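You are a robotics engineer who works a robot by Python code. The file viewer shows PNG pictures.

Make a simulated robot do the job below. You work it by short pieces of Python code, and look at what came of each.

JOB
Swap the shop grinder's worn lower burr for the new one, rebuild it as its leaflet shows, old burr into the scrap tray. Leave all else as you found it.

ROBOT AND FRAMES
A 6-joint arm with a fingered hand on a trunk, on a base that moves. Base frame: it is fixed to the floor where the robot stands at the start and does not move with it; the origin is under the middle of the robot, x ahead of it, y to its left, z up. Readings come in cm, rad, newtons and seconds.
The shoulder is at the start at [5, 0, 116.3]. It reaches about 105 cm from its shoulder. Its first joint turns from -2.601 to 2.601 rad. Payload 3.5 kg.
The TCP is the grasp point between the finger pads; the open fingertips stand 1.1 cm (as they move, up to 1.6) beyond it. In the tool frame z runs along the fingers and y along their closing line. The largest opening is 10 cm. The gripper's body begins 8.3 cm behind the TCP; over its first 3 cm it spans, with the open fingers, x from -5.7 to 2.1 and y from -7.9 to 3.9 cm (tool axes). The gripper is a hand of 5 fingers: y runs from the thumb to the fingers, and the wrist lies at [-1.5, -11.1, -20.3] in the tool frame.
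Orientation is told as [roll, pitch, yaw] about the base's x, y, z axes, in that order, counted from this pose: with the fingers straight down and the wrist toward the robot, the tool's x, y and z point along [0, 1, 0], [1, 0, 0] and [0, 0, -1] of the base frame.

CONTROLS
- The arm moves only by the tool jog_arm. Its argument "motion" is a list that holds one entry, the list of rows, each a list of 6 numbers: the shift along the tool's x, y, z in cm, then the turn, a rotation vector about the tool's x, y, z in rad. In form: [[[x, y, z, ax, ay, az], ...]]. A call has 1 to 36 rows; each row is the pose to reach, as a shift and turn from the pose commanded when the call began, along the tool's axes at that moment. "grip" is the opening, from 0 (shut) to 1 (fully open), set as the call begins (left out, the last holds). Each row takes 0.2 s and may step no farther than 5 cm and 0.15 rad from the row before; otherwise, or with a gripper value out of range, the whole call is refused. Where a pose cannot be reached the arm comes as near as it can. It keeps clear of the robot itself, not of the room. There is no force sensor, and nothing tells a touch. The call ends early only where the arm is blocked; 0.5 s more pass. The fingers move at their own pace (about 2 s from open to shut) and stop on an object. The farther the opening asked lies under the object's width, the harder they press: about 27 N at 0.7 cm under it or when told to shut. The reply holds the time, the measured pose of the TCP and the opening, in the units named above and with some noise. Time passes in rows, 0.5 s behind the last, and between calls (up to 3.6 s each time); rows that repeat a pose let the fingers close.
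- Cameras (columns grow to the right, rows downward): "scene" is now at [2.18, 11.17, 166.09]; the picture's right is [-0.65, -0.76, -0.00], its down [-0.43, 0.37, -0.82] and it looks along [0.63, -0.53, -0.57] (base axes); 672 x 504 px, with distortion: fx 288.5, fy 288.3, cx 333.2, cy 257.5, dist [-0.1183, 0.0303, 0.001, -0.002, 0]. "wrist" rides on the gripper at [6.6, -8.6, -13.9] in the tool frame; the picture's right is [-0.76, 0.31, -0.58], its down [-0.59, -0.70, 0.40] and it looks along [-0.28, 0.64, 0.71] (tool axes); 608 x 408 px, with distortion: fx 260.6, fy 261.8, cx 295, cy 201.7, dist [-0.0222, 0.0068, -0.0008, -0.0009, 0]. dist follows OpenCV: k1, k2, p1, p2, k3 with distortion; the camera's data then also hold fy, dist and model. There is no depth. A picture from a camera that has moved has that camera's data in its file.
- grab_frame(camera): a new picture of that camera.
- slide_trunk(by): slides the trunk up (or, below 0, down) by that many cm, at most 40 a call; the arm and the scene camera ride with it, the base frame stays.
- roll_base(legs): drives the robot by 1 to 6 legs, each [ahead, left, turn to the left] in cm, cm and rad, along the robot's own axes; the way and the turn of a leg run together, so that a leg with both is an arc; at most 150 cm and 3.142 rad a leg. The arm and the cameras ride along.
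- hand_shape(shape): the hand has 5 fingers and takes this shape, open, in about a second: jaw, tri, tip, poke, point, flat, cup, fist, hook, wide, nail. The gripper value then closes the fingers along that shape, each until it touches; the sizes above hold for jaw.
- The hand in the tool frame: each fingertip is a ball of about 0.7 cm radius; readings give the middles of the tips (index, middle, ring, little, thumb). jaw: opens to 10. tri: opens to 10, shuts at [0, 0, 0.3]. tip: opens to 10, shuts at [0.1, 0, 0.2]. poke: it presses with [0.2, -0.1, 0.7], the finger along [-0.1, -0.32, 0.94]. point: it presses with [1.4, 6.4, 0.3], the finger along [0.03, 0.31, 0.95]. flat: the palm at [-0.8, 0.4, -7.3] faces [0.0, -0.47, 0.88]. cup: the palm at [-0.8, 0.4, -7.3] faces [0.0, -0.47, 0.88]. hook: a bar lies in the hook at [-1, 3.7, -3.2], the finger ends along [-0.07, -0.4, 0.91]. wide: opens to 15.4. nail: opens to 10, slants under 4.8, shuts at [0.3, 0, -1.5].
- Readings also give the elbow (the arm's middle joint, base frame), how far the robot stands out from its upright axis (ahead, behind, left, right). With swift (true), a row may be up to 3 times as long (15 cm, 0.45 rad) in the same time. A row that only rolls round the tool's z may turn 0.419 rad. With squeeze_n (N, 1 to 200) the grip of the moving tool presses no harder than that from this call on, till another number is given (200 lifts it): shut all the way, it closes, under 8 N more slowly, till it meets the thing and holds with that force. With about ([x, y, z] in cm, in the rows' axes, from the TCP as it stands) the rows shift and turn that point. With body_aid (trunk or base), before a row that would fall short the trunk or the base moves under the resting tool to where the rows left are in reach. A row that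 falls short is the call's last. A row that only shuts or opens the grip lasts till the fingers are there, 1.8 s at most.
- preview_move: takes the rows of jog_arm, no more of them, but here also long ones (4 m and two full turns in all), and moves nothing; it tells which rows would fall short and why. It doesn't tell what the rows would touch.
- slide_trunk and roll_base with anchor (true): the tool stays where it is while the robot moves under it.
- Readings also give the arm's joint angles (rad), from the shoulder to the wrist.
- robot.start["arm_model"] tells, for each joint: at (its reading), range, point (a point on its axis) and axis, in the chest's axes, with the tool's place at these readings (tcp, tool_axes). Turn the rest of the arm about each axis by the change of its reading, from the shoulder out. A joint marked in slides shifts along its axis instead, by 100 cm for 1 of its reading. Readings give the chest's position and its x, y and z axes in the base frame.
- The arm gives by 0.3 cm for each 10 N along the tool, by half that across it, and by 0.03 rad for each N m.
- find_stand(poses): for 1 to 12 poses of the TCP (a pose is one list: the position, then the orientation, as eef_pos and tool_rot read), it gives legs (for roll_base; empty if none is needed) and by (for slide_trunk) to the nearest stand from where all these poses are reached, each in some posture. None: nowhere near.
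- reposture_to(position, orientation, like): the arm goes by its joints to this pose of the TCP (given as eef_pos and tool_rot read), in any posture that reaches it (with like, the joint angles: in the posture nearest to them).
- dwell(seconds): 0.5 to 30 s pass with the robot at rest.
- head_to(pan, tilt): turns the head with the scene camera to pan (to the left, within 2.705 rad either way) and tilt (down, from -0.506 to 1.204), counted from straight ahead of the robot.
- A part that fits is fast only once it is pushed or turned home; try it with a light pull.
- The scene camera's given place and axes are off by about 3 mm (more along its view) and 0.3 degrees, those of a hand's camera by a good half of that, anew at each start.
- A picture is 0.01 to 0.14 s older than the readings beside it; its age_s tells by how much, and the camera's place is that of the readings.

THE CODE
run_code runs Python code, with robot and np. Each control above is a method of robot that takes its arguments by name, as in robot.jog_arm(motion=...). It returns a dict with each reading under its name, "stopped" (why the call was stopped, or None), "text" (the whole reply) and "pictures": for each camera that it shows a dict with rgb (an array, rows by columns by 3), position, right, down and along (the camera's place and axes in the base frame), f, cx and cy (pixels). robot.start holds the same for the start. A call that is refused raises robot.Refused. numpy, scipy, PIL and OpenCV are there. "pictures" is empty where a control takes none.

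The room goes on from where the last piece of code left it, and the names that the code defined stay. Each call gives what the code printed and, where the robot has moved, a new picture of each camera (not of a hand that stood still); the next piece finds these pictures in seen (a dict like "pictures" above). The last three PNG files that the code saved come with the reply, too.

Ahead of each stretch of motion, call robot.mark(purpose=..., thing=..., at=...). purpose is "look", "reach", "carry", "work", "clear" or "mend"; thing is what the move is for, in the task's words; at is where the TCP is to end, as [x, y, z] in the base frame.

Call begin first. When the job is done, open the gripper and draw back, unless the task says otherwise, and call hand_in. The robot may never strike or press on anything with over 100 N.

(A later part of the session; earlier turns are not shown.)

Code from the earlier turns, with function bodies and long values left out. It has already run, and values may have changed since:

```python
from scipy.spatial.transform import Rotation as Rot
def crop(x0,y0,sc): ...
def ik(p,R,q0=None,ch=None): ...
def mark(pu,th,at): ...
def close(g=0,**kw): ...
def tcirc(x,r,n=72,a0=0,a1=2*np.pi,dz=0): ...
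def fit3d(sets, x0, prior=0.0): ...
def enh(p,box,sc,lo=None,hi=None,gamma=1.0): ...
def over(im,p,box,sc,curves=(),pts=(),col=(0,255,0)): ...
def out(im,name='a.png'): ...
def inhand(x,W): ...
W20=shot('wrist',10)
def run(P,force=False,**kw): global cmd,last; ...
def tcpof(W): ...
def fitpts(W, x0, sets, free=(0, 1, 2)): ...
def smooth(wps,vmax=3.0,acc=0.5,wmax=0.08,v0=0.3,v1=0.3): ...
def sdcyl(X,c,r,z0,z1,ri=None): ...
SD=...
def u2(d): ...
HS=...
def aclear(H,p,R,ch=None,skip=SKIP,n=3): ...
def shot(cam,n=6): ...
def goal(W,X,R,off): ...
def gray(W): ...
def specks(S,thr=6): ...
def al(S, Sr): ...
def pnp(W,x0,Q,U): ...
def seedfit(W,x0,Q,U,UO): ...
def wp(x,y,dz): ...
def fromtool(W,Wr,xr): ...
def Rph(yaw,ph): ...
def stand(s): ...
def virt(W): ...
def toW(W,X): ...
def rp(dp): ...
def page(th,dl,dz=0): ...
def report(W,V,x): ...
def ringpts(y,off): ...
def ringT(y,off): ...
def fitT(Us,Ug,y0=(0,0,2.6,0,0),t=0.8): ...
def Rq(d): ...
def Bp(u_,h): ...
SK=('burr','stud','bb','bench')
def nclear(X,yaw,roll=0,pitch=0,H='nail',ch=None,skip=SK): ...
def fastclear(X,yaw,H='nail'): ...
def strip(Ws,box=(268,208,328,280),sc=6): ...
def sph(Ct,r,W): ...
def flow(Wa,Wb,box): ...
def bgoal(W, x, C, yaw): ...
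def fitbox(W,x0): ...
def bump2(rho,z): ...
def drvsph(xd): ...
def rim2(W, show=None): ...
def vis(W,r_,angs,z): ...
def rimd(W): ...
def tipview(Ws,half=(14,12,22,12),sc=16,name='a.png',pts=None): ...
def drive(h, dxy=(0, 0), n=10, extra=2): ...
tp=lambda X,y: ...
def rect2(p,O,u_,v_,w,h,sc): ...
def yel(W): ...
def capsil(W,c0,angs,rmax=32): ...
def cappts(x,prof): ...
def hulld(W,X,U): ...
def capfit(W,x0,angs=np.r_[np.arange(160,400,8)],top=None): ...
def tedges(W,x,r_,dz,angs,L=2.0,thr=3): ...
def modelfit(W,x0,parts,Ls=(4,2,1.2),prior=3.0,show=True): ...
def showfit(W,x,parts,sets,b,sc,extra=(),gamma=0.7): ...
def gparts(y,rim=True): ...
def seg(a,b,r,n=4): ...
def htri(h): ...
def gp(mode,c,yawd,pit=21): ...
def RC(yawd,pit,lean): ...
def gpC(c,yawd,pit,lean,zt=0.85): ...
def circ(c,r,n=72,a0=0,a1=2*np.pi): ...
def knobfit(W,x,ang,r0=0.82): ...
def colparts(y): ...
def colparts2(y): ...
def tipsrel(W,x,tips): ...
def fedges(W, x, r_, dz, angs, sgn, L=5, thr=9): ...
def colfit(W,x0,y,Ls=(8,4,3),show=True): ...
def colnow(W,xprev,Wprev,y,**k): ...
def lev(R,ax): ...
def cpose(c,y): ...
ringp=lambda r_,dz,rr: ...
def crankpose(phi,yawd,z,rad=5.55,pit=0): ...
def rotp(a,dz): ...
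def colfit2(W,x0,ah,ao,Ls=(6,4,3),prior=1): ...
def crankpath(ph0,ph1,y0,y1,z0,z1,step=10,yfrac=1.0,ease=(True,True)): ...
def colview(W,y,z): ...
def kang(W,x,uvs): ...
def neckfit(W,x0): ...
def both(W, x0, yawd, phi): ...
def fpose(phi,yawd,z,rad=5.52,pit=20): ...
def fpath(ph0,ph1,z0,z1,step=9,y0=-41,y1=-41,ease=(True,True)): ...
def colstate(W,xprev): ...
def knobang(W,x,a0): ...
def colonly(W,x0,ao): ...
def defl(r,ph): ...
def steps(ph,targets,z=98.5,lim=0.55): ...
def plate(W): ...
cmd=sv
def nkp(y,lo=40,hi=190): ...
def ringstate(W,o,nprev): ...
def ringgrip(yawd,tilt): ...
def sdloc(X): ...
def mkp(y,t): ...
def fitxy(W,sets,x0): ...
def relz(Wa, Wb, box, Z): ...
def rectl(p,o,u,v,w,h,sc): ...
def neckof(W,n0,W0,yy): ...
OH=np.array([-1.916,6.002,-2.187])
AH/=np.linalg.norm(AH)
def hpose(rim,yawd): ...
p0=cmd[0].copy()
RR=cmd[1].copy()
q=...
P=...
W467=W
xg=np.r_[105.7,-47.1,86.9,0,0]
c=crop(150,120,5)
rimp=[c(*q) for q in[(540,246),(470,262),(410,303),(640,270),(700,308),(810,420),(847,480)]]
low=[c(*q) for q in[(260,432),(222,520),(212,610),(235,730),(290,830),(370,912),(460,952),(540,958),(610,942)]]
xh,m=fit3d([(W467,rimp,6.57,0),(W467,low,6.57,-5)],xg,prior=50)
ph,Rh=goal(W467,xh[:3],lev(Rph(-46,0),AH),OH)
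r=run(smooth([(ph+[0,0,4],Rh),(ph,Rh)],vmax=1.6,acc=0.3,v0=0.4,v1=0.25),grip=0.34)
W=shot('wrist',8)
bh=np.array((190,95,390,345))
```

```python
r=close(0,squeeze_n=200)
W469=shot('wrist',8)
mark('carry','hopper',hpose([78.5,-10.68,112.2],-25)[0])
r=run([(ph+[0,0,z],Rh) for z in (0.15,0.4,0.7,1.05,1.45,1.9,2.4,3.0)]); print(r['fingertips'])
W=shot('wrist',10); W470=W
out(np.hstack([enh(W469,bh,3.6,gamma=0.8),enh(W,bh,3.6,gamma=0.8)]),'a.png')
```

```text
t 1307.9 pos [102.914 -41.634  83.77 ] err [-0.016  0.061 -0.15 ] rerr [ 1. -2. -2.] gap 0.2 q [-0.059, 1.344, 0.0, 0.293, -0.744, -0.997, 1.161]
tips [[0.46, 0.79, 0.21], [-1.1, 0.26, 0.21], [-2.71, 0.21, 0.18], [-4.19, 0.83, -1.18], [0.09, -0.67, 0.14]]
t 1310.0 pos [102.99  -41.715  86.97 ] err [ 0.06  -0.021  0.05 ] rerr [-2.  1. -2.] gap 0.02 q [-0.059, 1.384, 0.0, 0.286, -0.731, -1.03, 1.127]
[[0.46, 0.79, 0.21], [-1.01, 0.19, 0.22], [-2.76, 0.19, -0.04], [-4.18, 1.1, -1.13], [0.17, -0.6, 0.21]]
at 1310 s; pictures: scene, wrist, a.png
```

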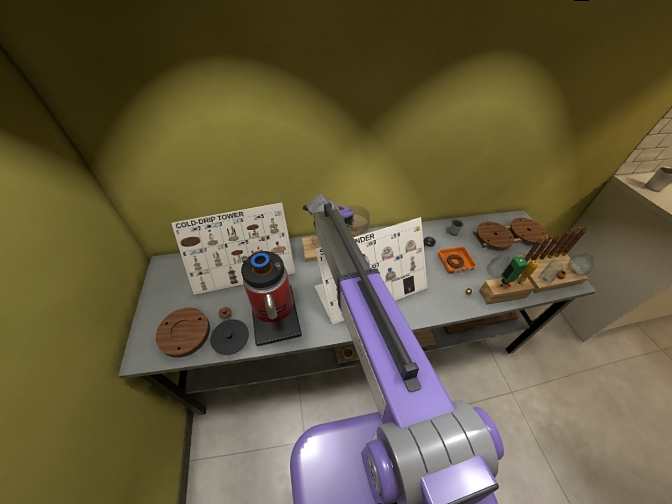

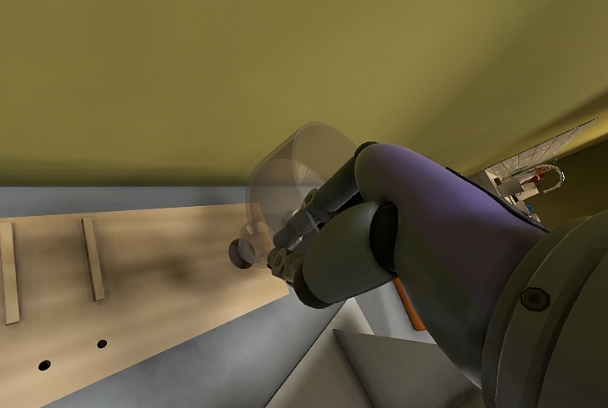

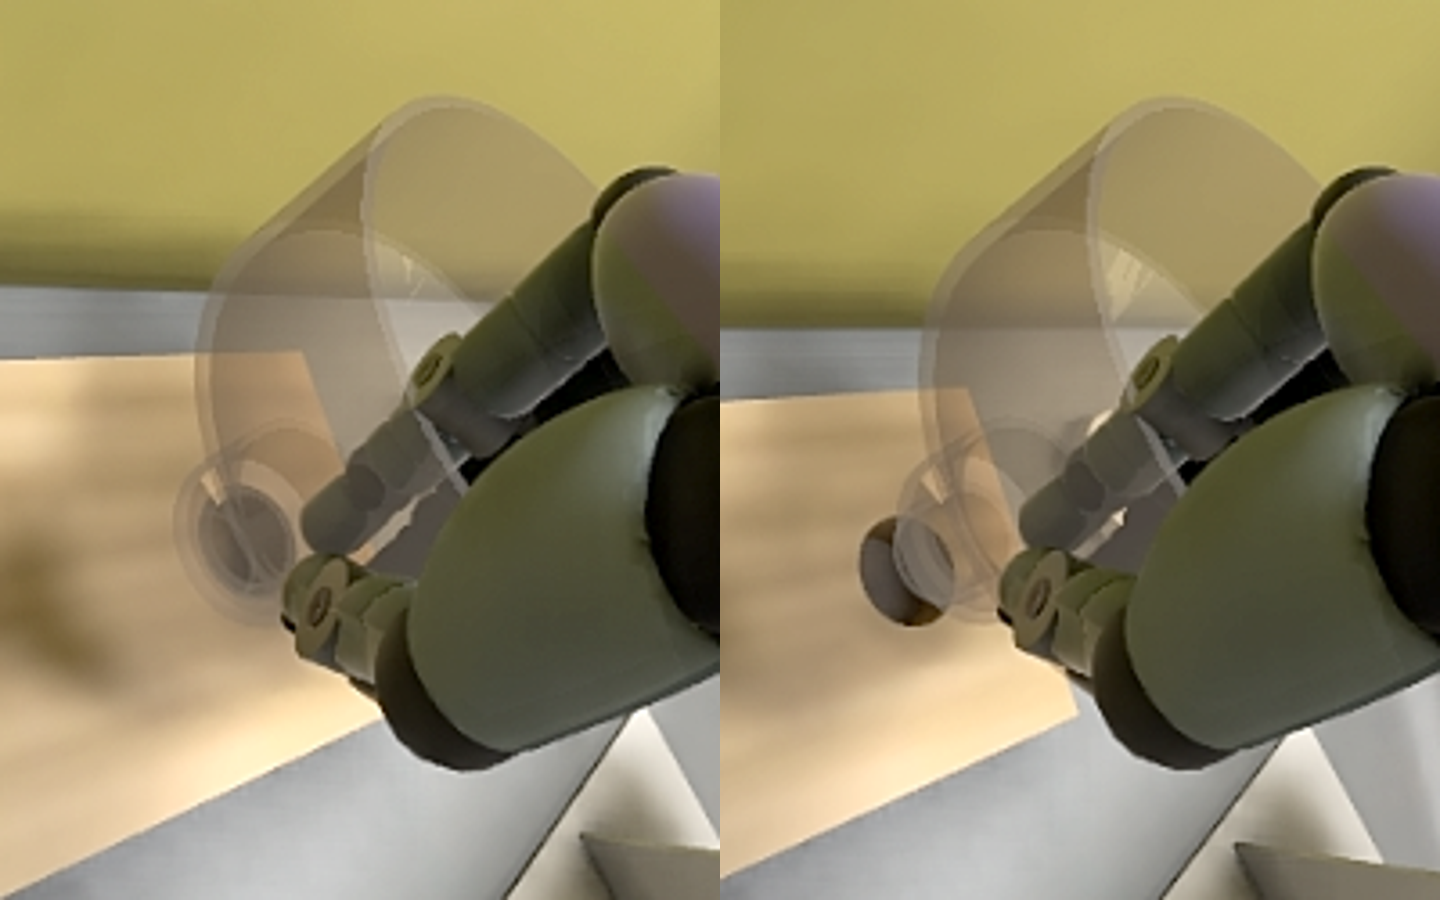

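```python
W=W470; pt,Rt=tcpof(W)
HP=lambda yy:[(6.57,0,yy+np.arange(-25,45,5)),(6.57,-5,yy+np.arange(62,140,6)),(2.6,-12.3,yy+np.r_[np.arange(60,200,12)]),(1.65,-14,yy+np.arange(60,190,12))]
x0=np.r_[pt+Rt@(OH+[-0.4,0,0]),0,0]
bh2=np.array((215,110,375,290))
out(over(enh(W,bh2,7,gamma=0.8),W,bh2,7,[tcirc(x0,6.57,120),tcirc(x0,6.57,120,dz=-5),tcirc(x0,2.6,40,dz=-12.3),tcirc(x0,1.65,30,dz=-14)]),'a.png')
out(enh(W,(222,205,292,278),16,gamma=0.9),'b.png')
```

```text
at 1310 s; pictures: a.png, b.png
```

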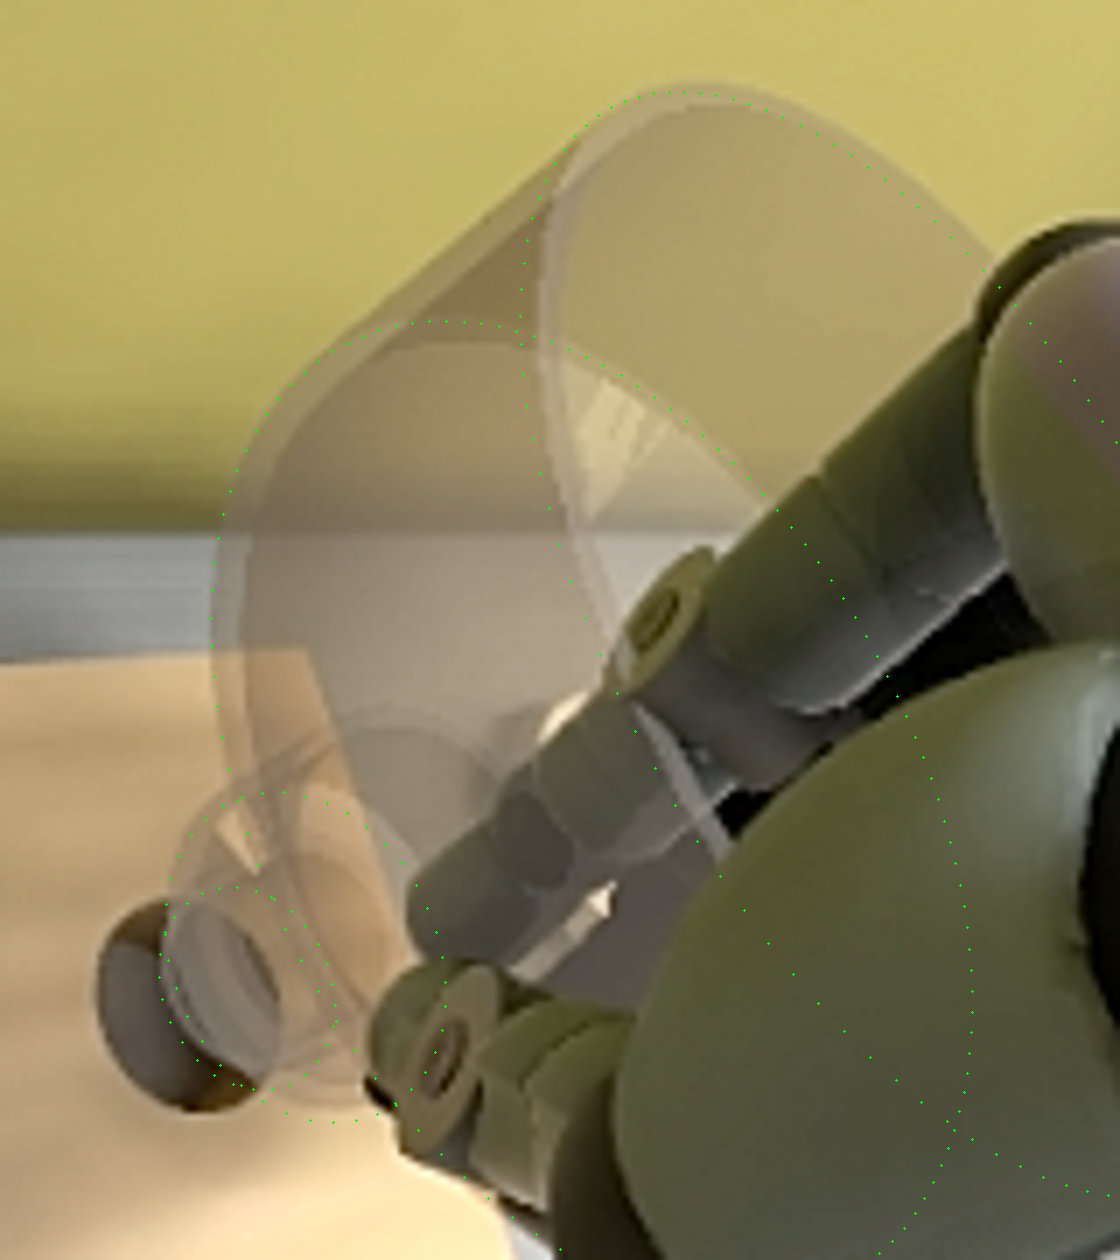

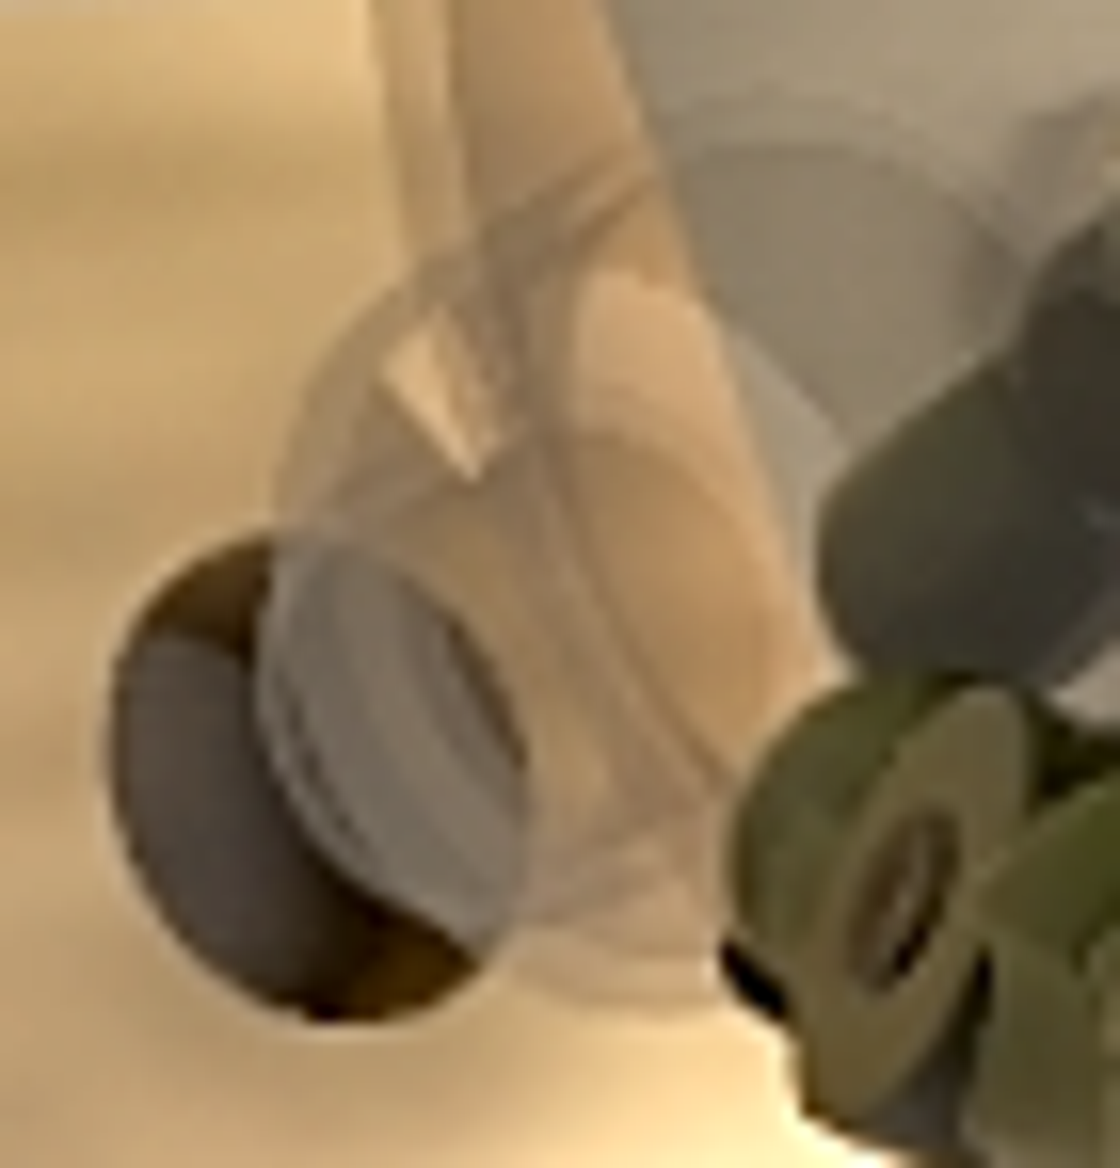

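```python
c=crop(215,110,7); c2_=crop(222,205,16)
rimp=[c(*q) for q in[(700,80),(640,92),(590,130),(553,200),(538,290),(545,420),(565,520),(600,630),(640,715),(700,838),(770,92),(850,135),(930,200),(985,250)]]
low=[c(*q) for q in[(340,335),(280,398),(238,470),(214,570),(210,650),(220,740)]]
shl=[c2_(*q) for q in[(400,285),(320,360),(280,470),(520,970),(600,1002),(690,1012)]]
spg=[c2_(*q) for q in[(256,650),(262,730),(300,820),(360,885)]]
SETS=[(W470,rimp,6.57,0),(W470,low,6.57,-5),(W470,shl,2.6,-12.3),(W470,spg,1.65,-14)]
xh470,m=fit3d(SETS,x0); oh,ah=inhand(xh470,W470); print(xh470[:3],np.degrees(xh470[3:]),m,oh,ah)
Mh=Rot.from_rotvec([*xh470[3:],0]).as_matrix(); print('spigot',xh470[:3]-14*Mh[:,2])
sk=[c2_(*q) for q in[(270,537),(180,580),(120,670),(112,780),(150,900),(230,990),(340,1025),(450,995),(515,915),(530,800),(490,660),(400,565)]]
so,e=fitpts([(W470,sk)],[105.7,-47.1,74.55,1.76],fix=(2,)); print('socket',so,e)
out(over(enh(W470,bh2,7,gamma=0.8),W470,bh2,7,[tcirc(xh470,6.57,120),tcirc(xh470,6.57,120,dz=-5),tcirc(xh470,2.6,40,dz=-12.3),tcirc(xh470,1.65,30,dz=-14)]),'a.png')
def hopsph(o,a):
    e1=np.cross(a,[1,0,0]); e1/=np.linalg.norm(e1); e2=np.cross(a,e1); S_=[]
    for r_,dz in ((6.3,-0.3),(6.3,-2.5),(6.3,-5),(4.5,-7.5),(2.4,-10),(2.3,-12),(1.3,-13.7)):
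        for t in np.linspace(0,2*np.pi,16,endpoint=False): S_.append(np.r_[o+a*dz+r_*(np.cos(t)*e1+np.sin(t)*e2),0.35])
    return np.array(S_)
HH=np.r_[htri(0.9),hopsph(oh,ah)]
def hp2(rim,yawd,o=None,a=None):
    R=lev(Rph(yawd,0),ah if a is None else a); return np.array(rim,float)-R@(oh if o is None else o),R
rim0=xh470[:3]
P=smooth([hp2(rim0+[0,0,4],-46),hp2(rim0+[-1.5,1.5,14],-44),hp2((98,-39,114),-40),hp2((89,-26,118.5),-33),hp2((81,-14.5,118.3),-27),hp2((78.6,-10.9,116.3),-25)],vmax=3.2,acc=0.35,wmax=0.1,v0=0.4,v1=0.3)
q=None; print(len(P))
for i,(p,R) in enumerate(P):
    q,bad=ik(p,R,q)
    if i%2==0 or bad or i==len(P)-1: print(i,p.round(1),q.round(2),bad,aclear(HH,p,R,skip=SK+('hop',),n=2))
```

```text
[105.338 -47.219  90.167] [-0.033 -1.288] 0.43 [-2.356  5.957 -2.322] [-0.101  0.095 -0.99 ]
spigot [105.652 -47.227  76.171]
socket [105.571 -47.2    74.55    1.778] 0.22
28
0 [102.9 -41.7  87.5] [-0.06  1.39  0.    0.28 -0.72 -1.03  1.12] [] [(2.0, 'board', [-2.0, 4.0, 11.0]), (3.9, 'wall', [3.0, 10.0, 3.0])]
2 [102.9 -41.7  89.6] [-0.06  1.42  0.    0.28 -0.71 -1.06  1.09] [] [(4.0, 'wall', [3.0, 10.0, 3.0]), (4.1, 'board', [-2.0, 4.0, 11.0])]
4 [102.8 -41.6  92.9] [-0.06  1.46  0.    0.28 -0.69 -1.1   1.05] [] [(4.1, 'wall', [3.0, 10.0, 3.0]), (7.4, 'board', [-2.0, 6.0, 11.0])]
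6 [102.1 -41.   97.5] [-0.07  1.52  0.    0.27 -0.67 -1.14  1.  ] [] [(4.7, 'wall', [3.0, 10.0, 3.0]), (11.5, 'shop', [-8.0, 3.0, 1.0])]
8 [100.5 -39.6 103. ] [-0.08  1.6   0.    0.25 -0.65 -1.2   0.94] [] [(6.1, 'wall', [2.0, 10.0, 0.0]), (10.8, 'shop', [-8.0, 3.0, 3.0])]
10 [ 97.8 -36.8 107.8] [-0.12  1.67  0.    0.22 -0.63 -1.26  0.91] [] [(8.7, 'wall', [2.0, 10.0, -2.0]), (11.4, 'shop', [-6.0, 1.0, 3.0])]
12 [ 94.4 -33.1 111.3] [-0.18  1.72  0.    0.2  -0.63 -1.32  0.89] [] [(11.0, 'shop', [-3.0, 3.0, 10.0]), (11.9, 'wall', [2.0, 10.0, -2.0])]
14 [ 90.9 -28.6 113.7] [-0.26  1.77  0.    0.17 -0.64 -1.37  0.89] [] [(10.2, 'shop', [-2.0, 4.0, 11.0]), (15.2, 'wall', [2.0, 10.0, -2.0])]
16 [ 87.3 -23.7 115.2] [-0.34  1.8   0.    0.15 -0.65 -1.42  0.9 ] [] [(9.3, 'shop', [-2.0, 4.0, 11.0]), (13.3, 'body', [-2.0, 3.0, 9.0])]
18 [ 83.6 -18.8 115.4] [-0.44  1.81  0.    0.14 -0.66 -1.45  0.93] [] [(8.3, 'shop', [-2.0, 4.0, 11.0]), (10.4, 'top', [-0.0, 3.0, 11.0])]
20 [ 80.  -14.2 115.3] [-0.53  1.81  0.    0.12 -0.68 -1.49  0.97] [] [(7.0, 'top', [-0.0, 3.0, 11.0]), (9.2, 'rim', [-0.0, 3.0, 11.0])]
22 [ 77.3 -10.7 115.2] [-0.6   1.81  0.    0.11 -0.69 -1.51  1.  ] [] [(4.4, 'top', [-0.0, 3.0, 11.0]), (8.7, 'rim', [-2.0, 4.0, 11.0])]
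24 [ 75.5  -8.2 114.4] [-0.65  1.8   0.    0.11 -0.7  -1.52  1.02] [] [(3.5, 'top', [-2.0, 4.0, 11.0]), (8.0, 'rim', [-2.0, 6.0, 11.0])]
26 [ 74.5  -6.9 113.4] [-0.68  1.78  0.    0.11 -0.7  -1.52  1.04] [] [(2.5, 'top', [-2.0, 6.0, 11.0]), (7.5, 'rim', [-2.0, 6.0, 11.0])]
27 [ 74.3  -6.6 113.2] [-0.69  1.78  0.    0.11 -0.7  -1.51  1.05] [] [(2.2, 'top', [-2.0, 6.0, 11.0]), (7.4, 'rim', [-2.0, 6.0, 11.0])]
at 1310 s; pictures: a.png
```

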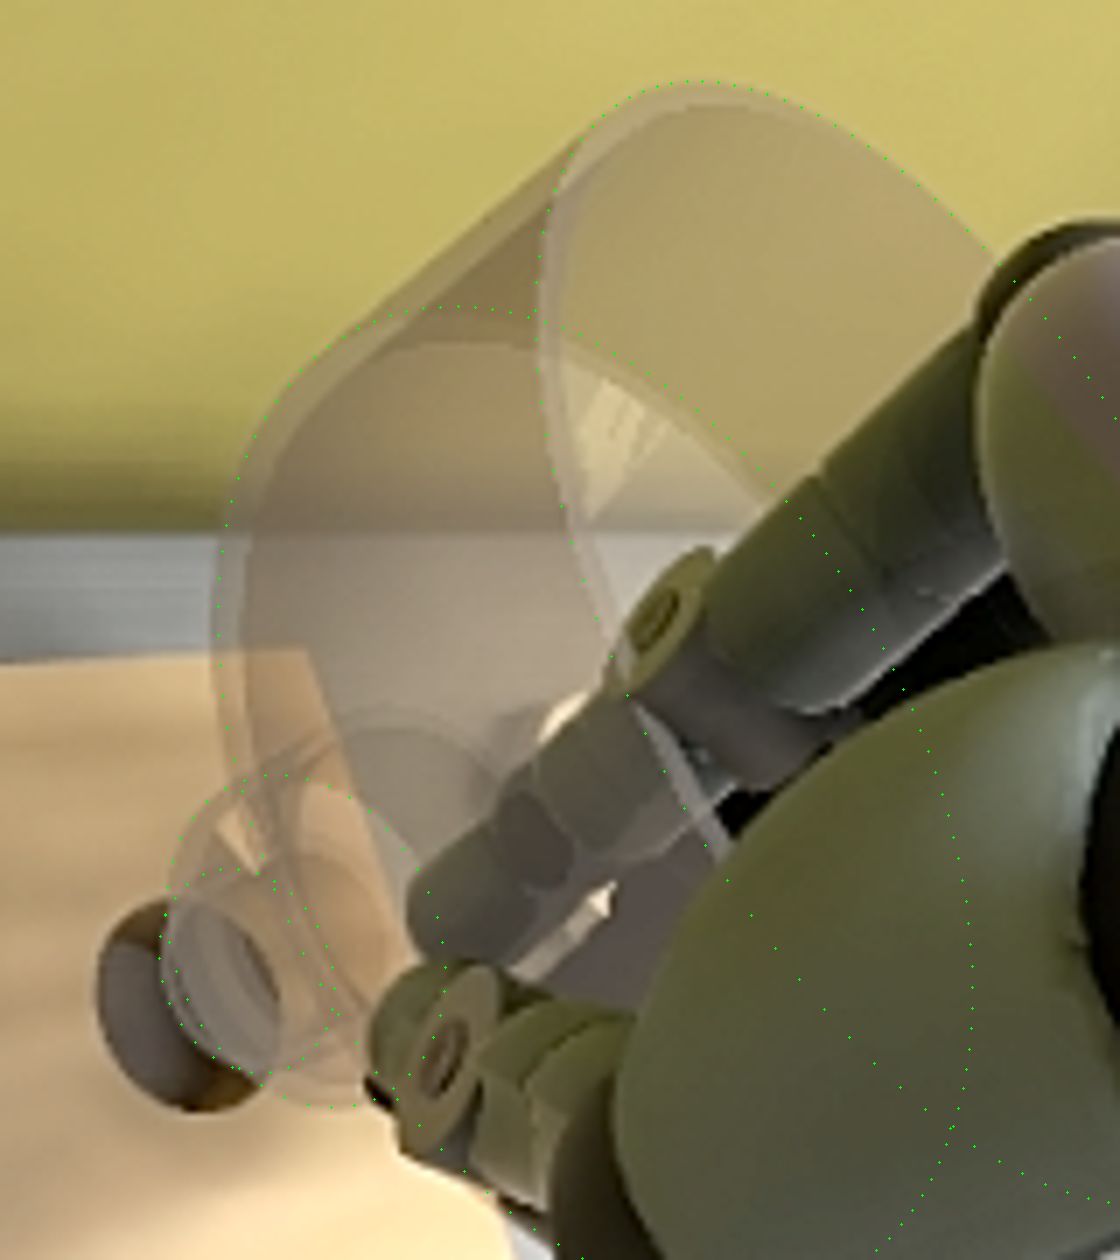

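```python
r=run(P); print(r['fingertips'])
W=shot('wrist',10); W471=W; pt,Rt=tcpof(W)
a=Rt@ah; xg=np.r_[pt+Rt@oh,-a[1],a[0]]; print(xg)
rg=np.r_[78.5,-10.68,99.92,0,0]
b3=np.array((190,110,375,310))
out(over(enh(W,b3,6,gamma=0.8),W,b3,6,[tcirc(xg,6.57,120),tcirc(xg,6.57,120,dz=-5),tcirc(xg,2.6,40,dz=-12.3),tcirc(xg,1.65,30,dz=-14)]),'a.png')
b4=np.array((205,200,292,290))
out(enh(W,b4,13,gamma=0.8),'b.png')
```

```text
t 1315.9 pos [ 74.391  -6.54  113.12 ] err [ 0.077  0.067 -0.076] rerr [-4.  2. -1.] gap 0.02 q [-0.684, 1.777, 0.0, 0.11, -0.705, -1.515, 1.049]
[[0.46, 0.79, 0.21], [-0.97, 0.26, 0.09], [-2.76, 0.19, -0.04], [-4.27, 1.46, -1.23], [0.19, -0.67, 0.18]]
[ 78.617 -10.807 116.388  -0.004   0.002]
at 1316 s; pictures: scene, wrist, a.png, b.png
```

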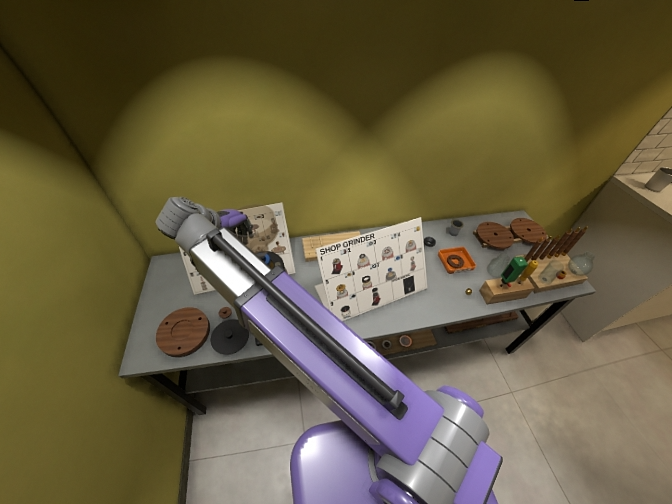

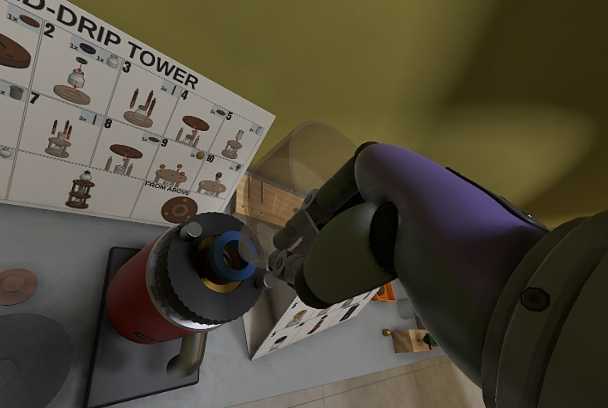

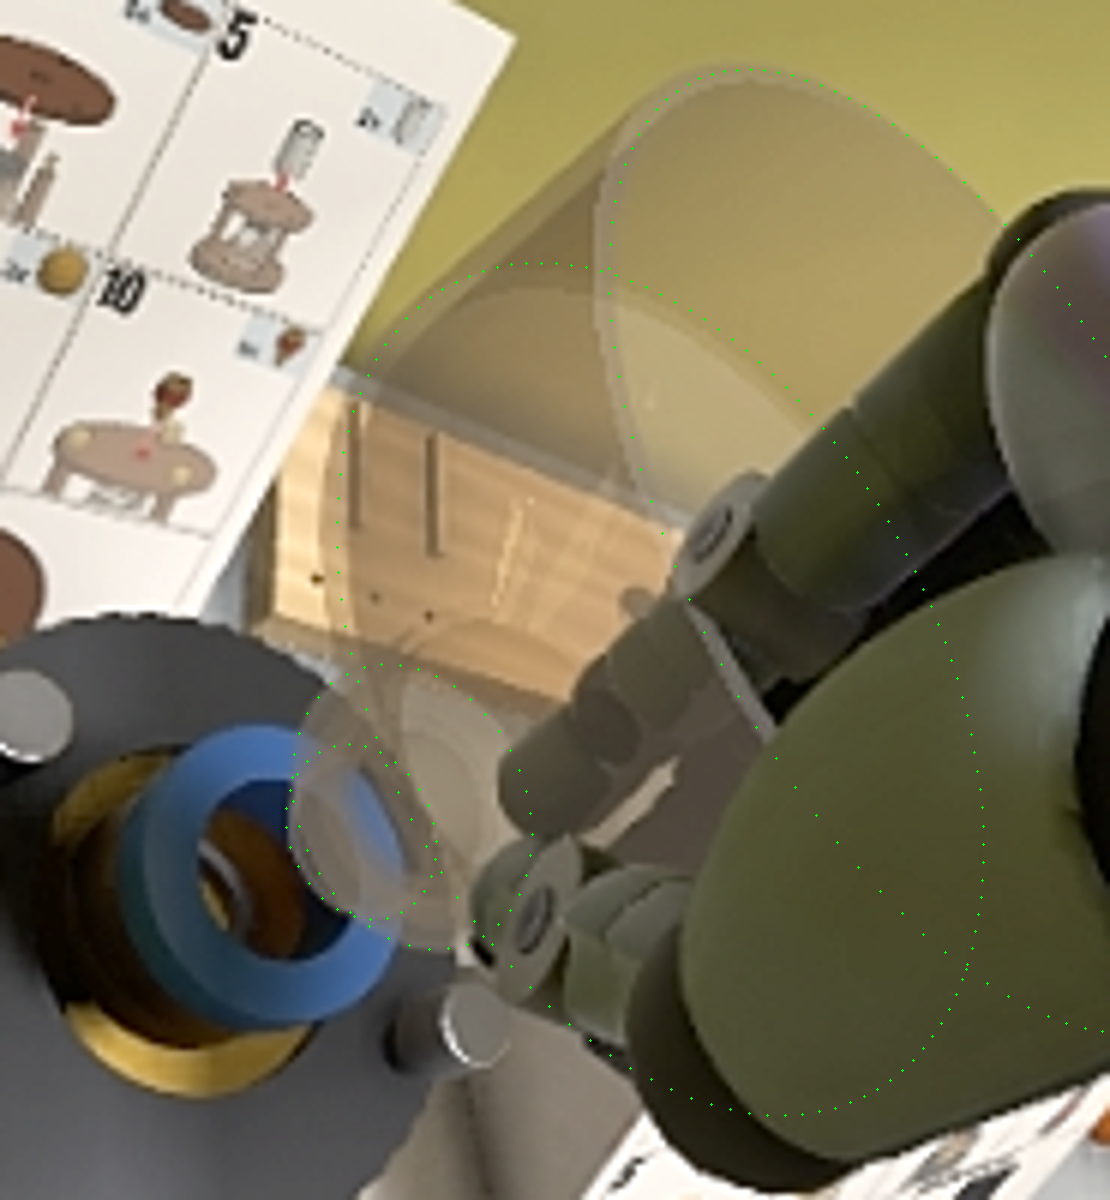

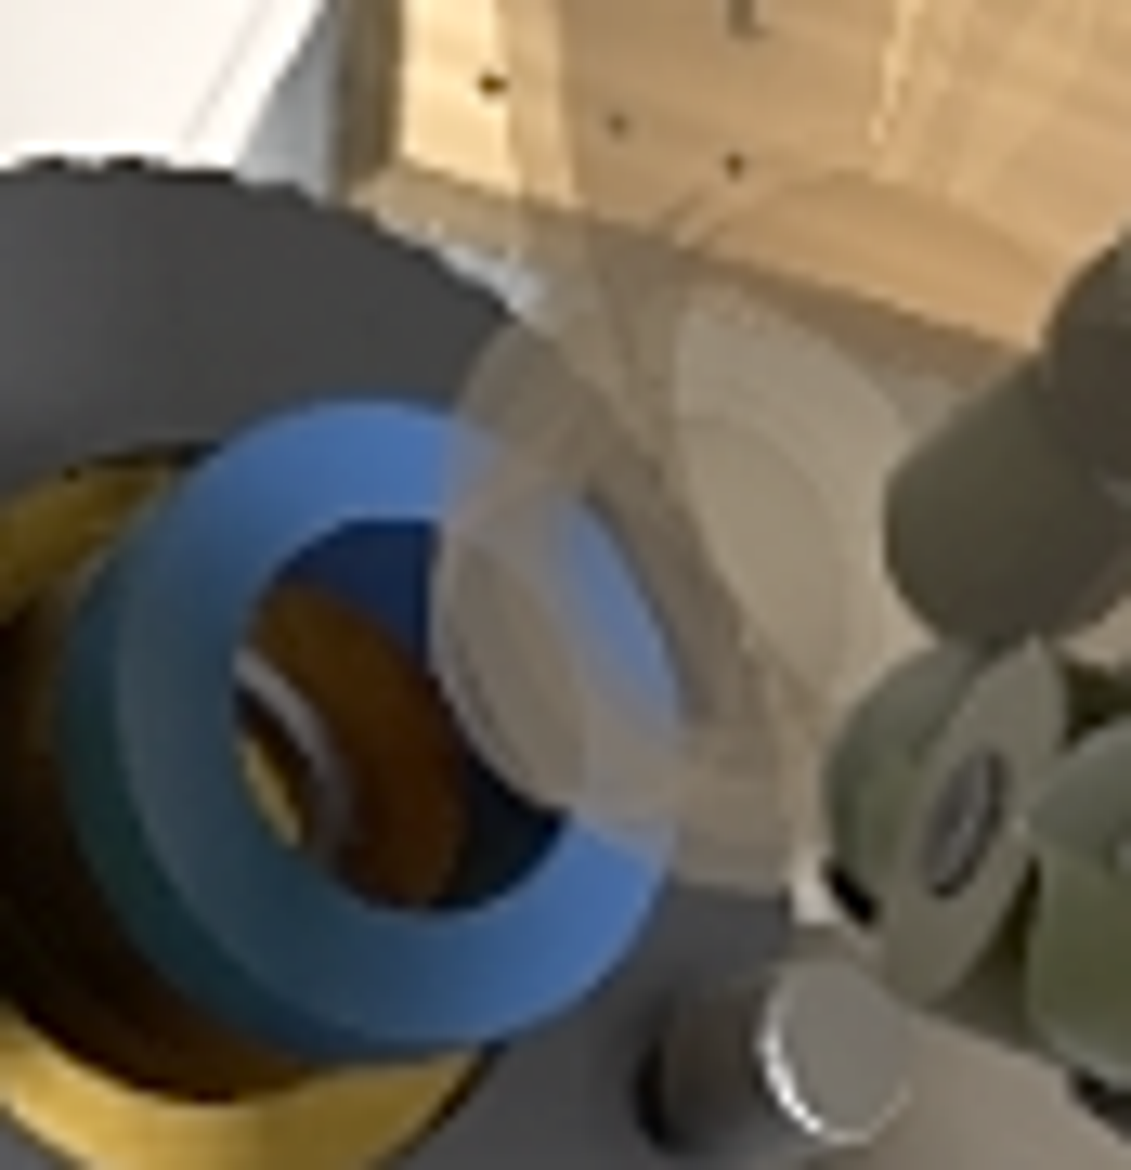

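```python
c=crop(190,110,6); c2_=crop(205,200,13)
rimp=[c(*q) for q in[(740,64),(690,74),(640,108),(606,165),(593,240),(598,340),(617,440),(690,610),(762,735),(800,74),(870,112),(940,160),(995,215)]]
low=[c(*q) for q in[(385,335),(352,385),(328,460),(324,540),(334,620)]]
shl=[c2_(*q) for q in[(505,325),(465,385),(445,450),(700,885),(760,892)]]
spg=[c2_(*q) for q in[(428,590),(432,660),(460,735),(505,785),(550,812)]]
xh471,m=fit3d([(W471,rimp,6.57,0),(W471,low,6.57,-5),(W471,shl,2.6,-12.3),(W471,spg,1.65,-14)],xg); oh2,ah2=inhand(xh471,W471); print(xh471[:3],np.degrees(xh471[3:]),m,oh2,ah2)
Mh=Rot.from_rotvec([*xh471[3:],0]).as_matrix(); sp=xh471[:3]-14*Mh[:,2]; print('spigot',sp, 'prev model',xg[:3]-14*Rot.from_rotvec([*xg[3:],0]).as_matrix()[:,2])
ro=[c2_(*q) for q in[(360,402),(280,415),(205,465),(145,560),(118,680),(135,800),(190,915),(280,1000),(400,1045),(500,1040),(590,990),(655,900)]]
ri=[c2_(*q) for q in[(390,520),(320,538),(260,590),(236,680),(250,780),(300,860),(370,905),(450,912),(520,880),(562,825)]]
rg471,m=fit3d([(W471,ro,2.9,0),(W471,ri,1.79,0)],rg,prior=1e3); print('ring',rg471[:3],m)
for z in (99.85,99.95,100.05):
    n_,m=fitxy(W471,[(W471,ro,2.9,0),(W471,ri,1.79,0)],np.r_[78.5,-10.68,z]); print(n_[:3],round(m,3))
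print(tcpof(W471)[0]-cmd[0])
out(over(enh(W471,b4,13,gamma=0.8),W471,b4,13,[tcirc(xh471,2.6,40,dz=-12.3),tcirc(xh471,1.65,30,dz=-14),tcirc(rg471,2.9),tcirc(rg471,1.79)]),'a.png')
```

```text
[ 78.698 -10.647 116.403] [-0.883  0.781] 0.33 [-2.18   5.965 -2.356] [-0.086  0.101 -0.991]
spigot [ 78.507 -10.863 102.406] prev model [ 78.59  -10.857 102.388]
ring [ 78.508 -10.681  99.909] 0.19
[ 78.528 -10.711  99.85 ] 0.023
[ 78.493 -10.658  99.95 ] 0.023
[ 78.459 -10.604 100.05 ] 0.026
[0.012 0.083 0.081]
at 1316 s; pictures: a.png
```

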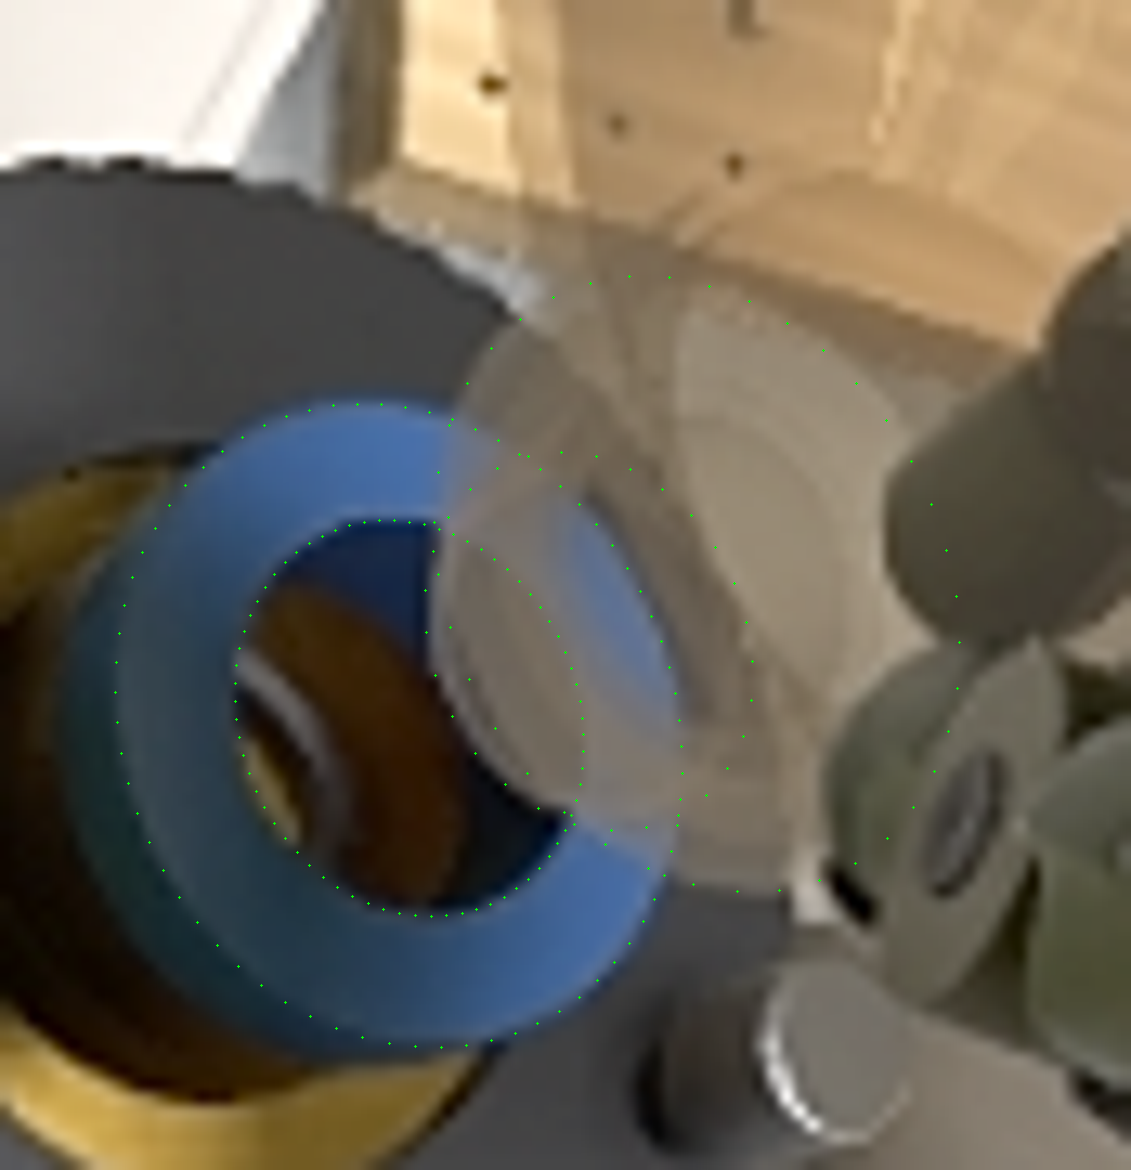

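```python
osp=oh2-14*ah2
Rn=lev(tcpof(W471)[1],ah2)
pg,Rg=goal(W471,rg471[:3]+[0.02,0,0.35],Rn,osp); print(pg-cmd[0])
r=run(smooth([(pg+[0,0,0.9],Rg),(pg,Rg)],vmax=0.8,acc=0.15,v0=0.25,v1=0.15)); print(r['fingertips'])
W=shot('wrist',12); W472=W; pt,Rt=tcpof(W)
a=Rt@ah2; xg=np.r_[pt+Rt@oh2,-a[1],a[0]]
rg472,st=modelfit(W,rg471,[(2.9,0,np.arange(40,200,6)),(1.79,0,np.arange(60,160,8))],Ls=(2.5,1.2),prior=1e3)
print('spigot',pt+Rt@osp-rg472[:3])
out(over(enh(W,b4,13,gamma=0.8),W,b4,13,[tcirc(xg,2.6,40,dz=-12.3),tcirc(xg,1.65,30,dz=-14),tcirc(rg472,2.9)]),'a.png')
out(over(enh(W,b3,6,gamma=0.8),W,b3,6,[tcirc(xg,6.57,120),tcirc(xg,6.57,120,dz=-5)]),'b.png')
```

```text
[-0.127  0.015 -2.14 ]
t 1317.6 pos [ 74.087  -6.744 111.12 ] err [-0.101 -0.152  0.065] rerr [-3.  4.  0.] gap 0.02 q [-0.682, 1.744, 0.0, 0.099, -0.702, -1.475, 1.08]
[[0.67, 0.66, 0.23], [-0.97, 0.26, 0.09], [-2.76, 0.19, -0.04], [-4.27, 1.46, -1.23], [0.19, -0.67, 0.18]]
fit [ 78.281 -10.466 100.201] [-0. -0.] rms 0.4 [20, 12] in hand [-0.76  4.35 11.58] [-0.086  0.096 -0.992]
spigot [ 0.083 -0.278  0.099]
at 1318 s; pictures: scene, wrist, a.png, b.png
```

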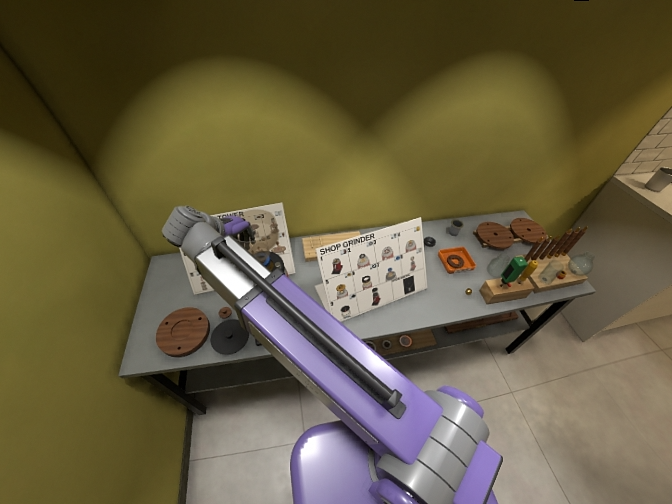

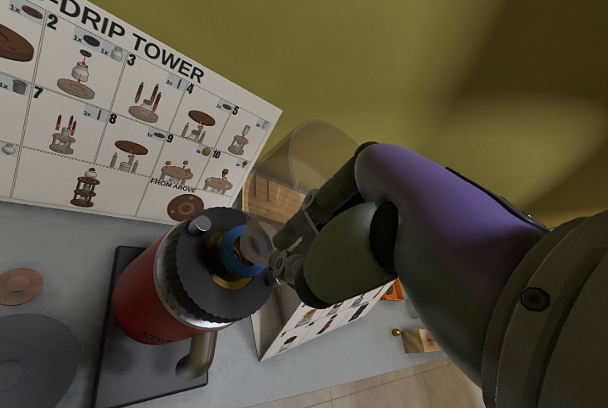

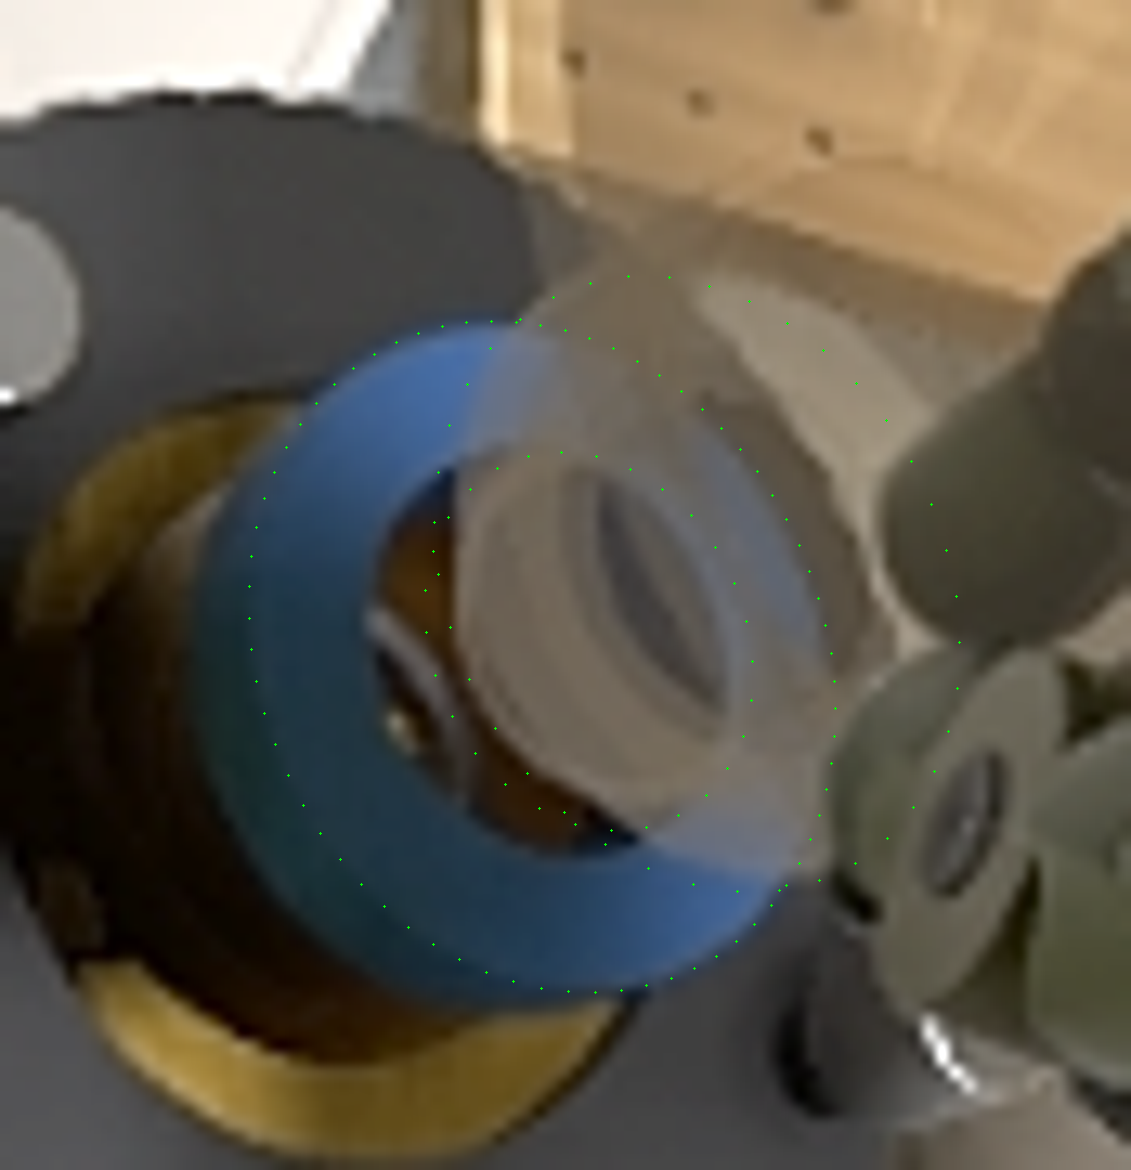

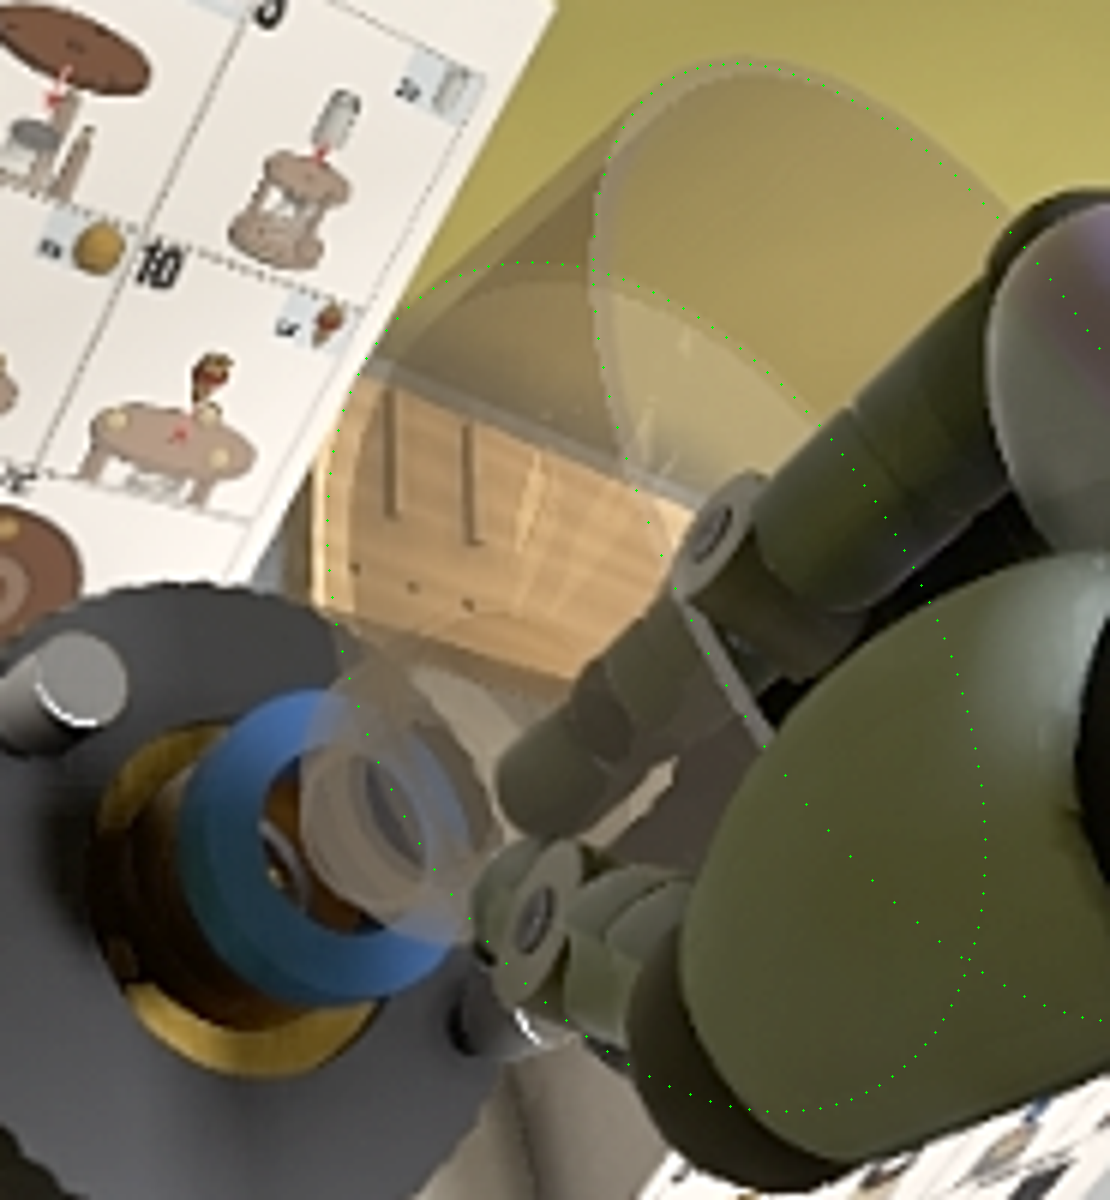

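```python
rimp=[c(*q) for q in[(745,54),(692,66),(640,102),(603,165),(589,245),(593,340),(612,440),(680,605),(756,738),(800,64),(870,100),(945,152),(1000,205)]]
low=[c(*q) for q in[(388,330),(352,385),(331,460),(327,540),(337,615)]]
shl=[c2_(*q) for q in[(520,322),(482,380),(460,450),(700,863),(790,878)]]
spg=[c2_(*q) for q in[(453,570),(457,640),(482,712),(525,768),(575,800)]]
xh472,m=fit3d([(W472,rimp,6.57,0),(W472,low,6.57,-5),(W472,shl,2.6,-12.3),(W472,spg,1.65,-14)],xg); oh3,ah3=inhand(xh472,W472); print(xh472[:3],np.degrees(xh472[3:]),m,oh3,ah3)
Mh=Rot.from_rotvec([*xh472[3:],0]).as_matrix(); sp=xh472[:3]-14*Mh[:,2]; print('spigot',sp)
ro=[c2_(*q) for q in[(490,321),(410,336),(335,385),(278,460),(250,600),(540,990),(640,985),(730,945),(775,895)]]
ri=[c2_(*q) for q in[(440,470),(395,515),(368,590),(375,690),(415,770),(480,830),(560,856),(625,848)]]
rg472,m=fit3d([(W472,ro,2.9,0),(W472,ri,1.79,0)],rg,prior=1e3); print('ring',rg472[:3],m)
dz=(tcpof(W472)[0]-cmd[0])-(tcpof(W471)[0]-W471['cmd'][0]); print(dz,rg471[:3]+dz)
for z in (99.85,99.95,100.05):
    n_,m=fitxy(W472,[(W472,ro,2.9,0),(W472,ri,1.79,0)],np.r_[78.5,-10.68,z]); print(n_[:3],round(m,3))
out(over(enh(W472,b4,13,gamma=0.6),W472,b4,13,[tcirc(xh472,2.6,40,dz=-12.3),tcirc(xh472,1.65,30,dz=-14),tcirc(rg472,2.9),tcirc(rg472,1.79)]),'a.png')
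```

```text
[ 78.429 -10.701 114.406] [-0.878 -0.276] 0.26 [-2.133  5.954 -2.467] [-0.075  0.085 -0.994]
spigot [ 78.497 -10.915 100.408]
ring [ 78.3   -10.493 100.078] 0.18
[-0.115 -0.075  0.065] [ 78.393 -10.756  99.974]
[ 78.379 -10.613  99.85 ] 0.03
[ 78.344 -10.559  99.95 ] 0.025
[ 78.308 -10.505 100.05 ] 0.022
at 1318 s; pictures: a.png
```

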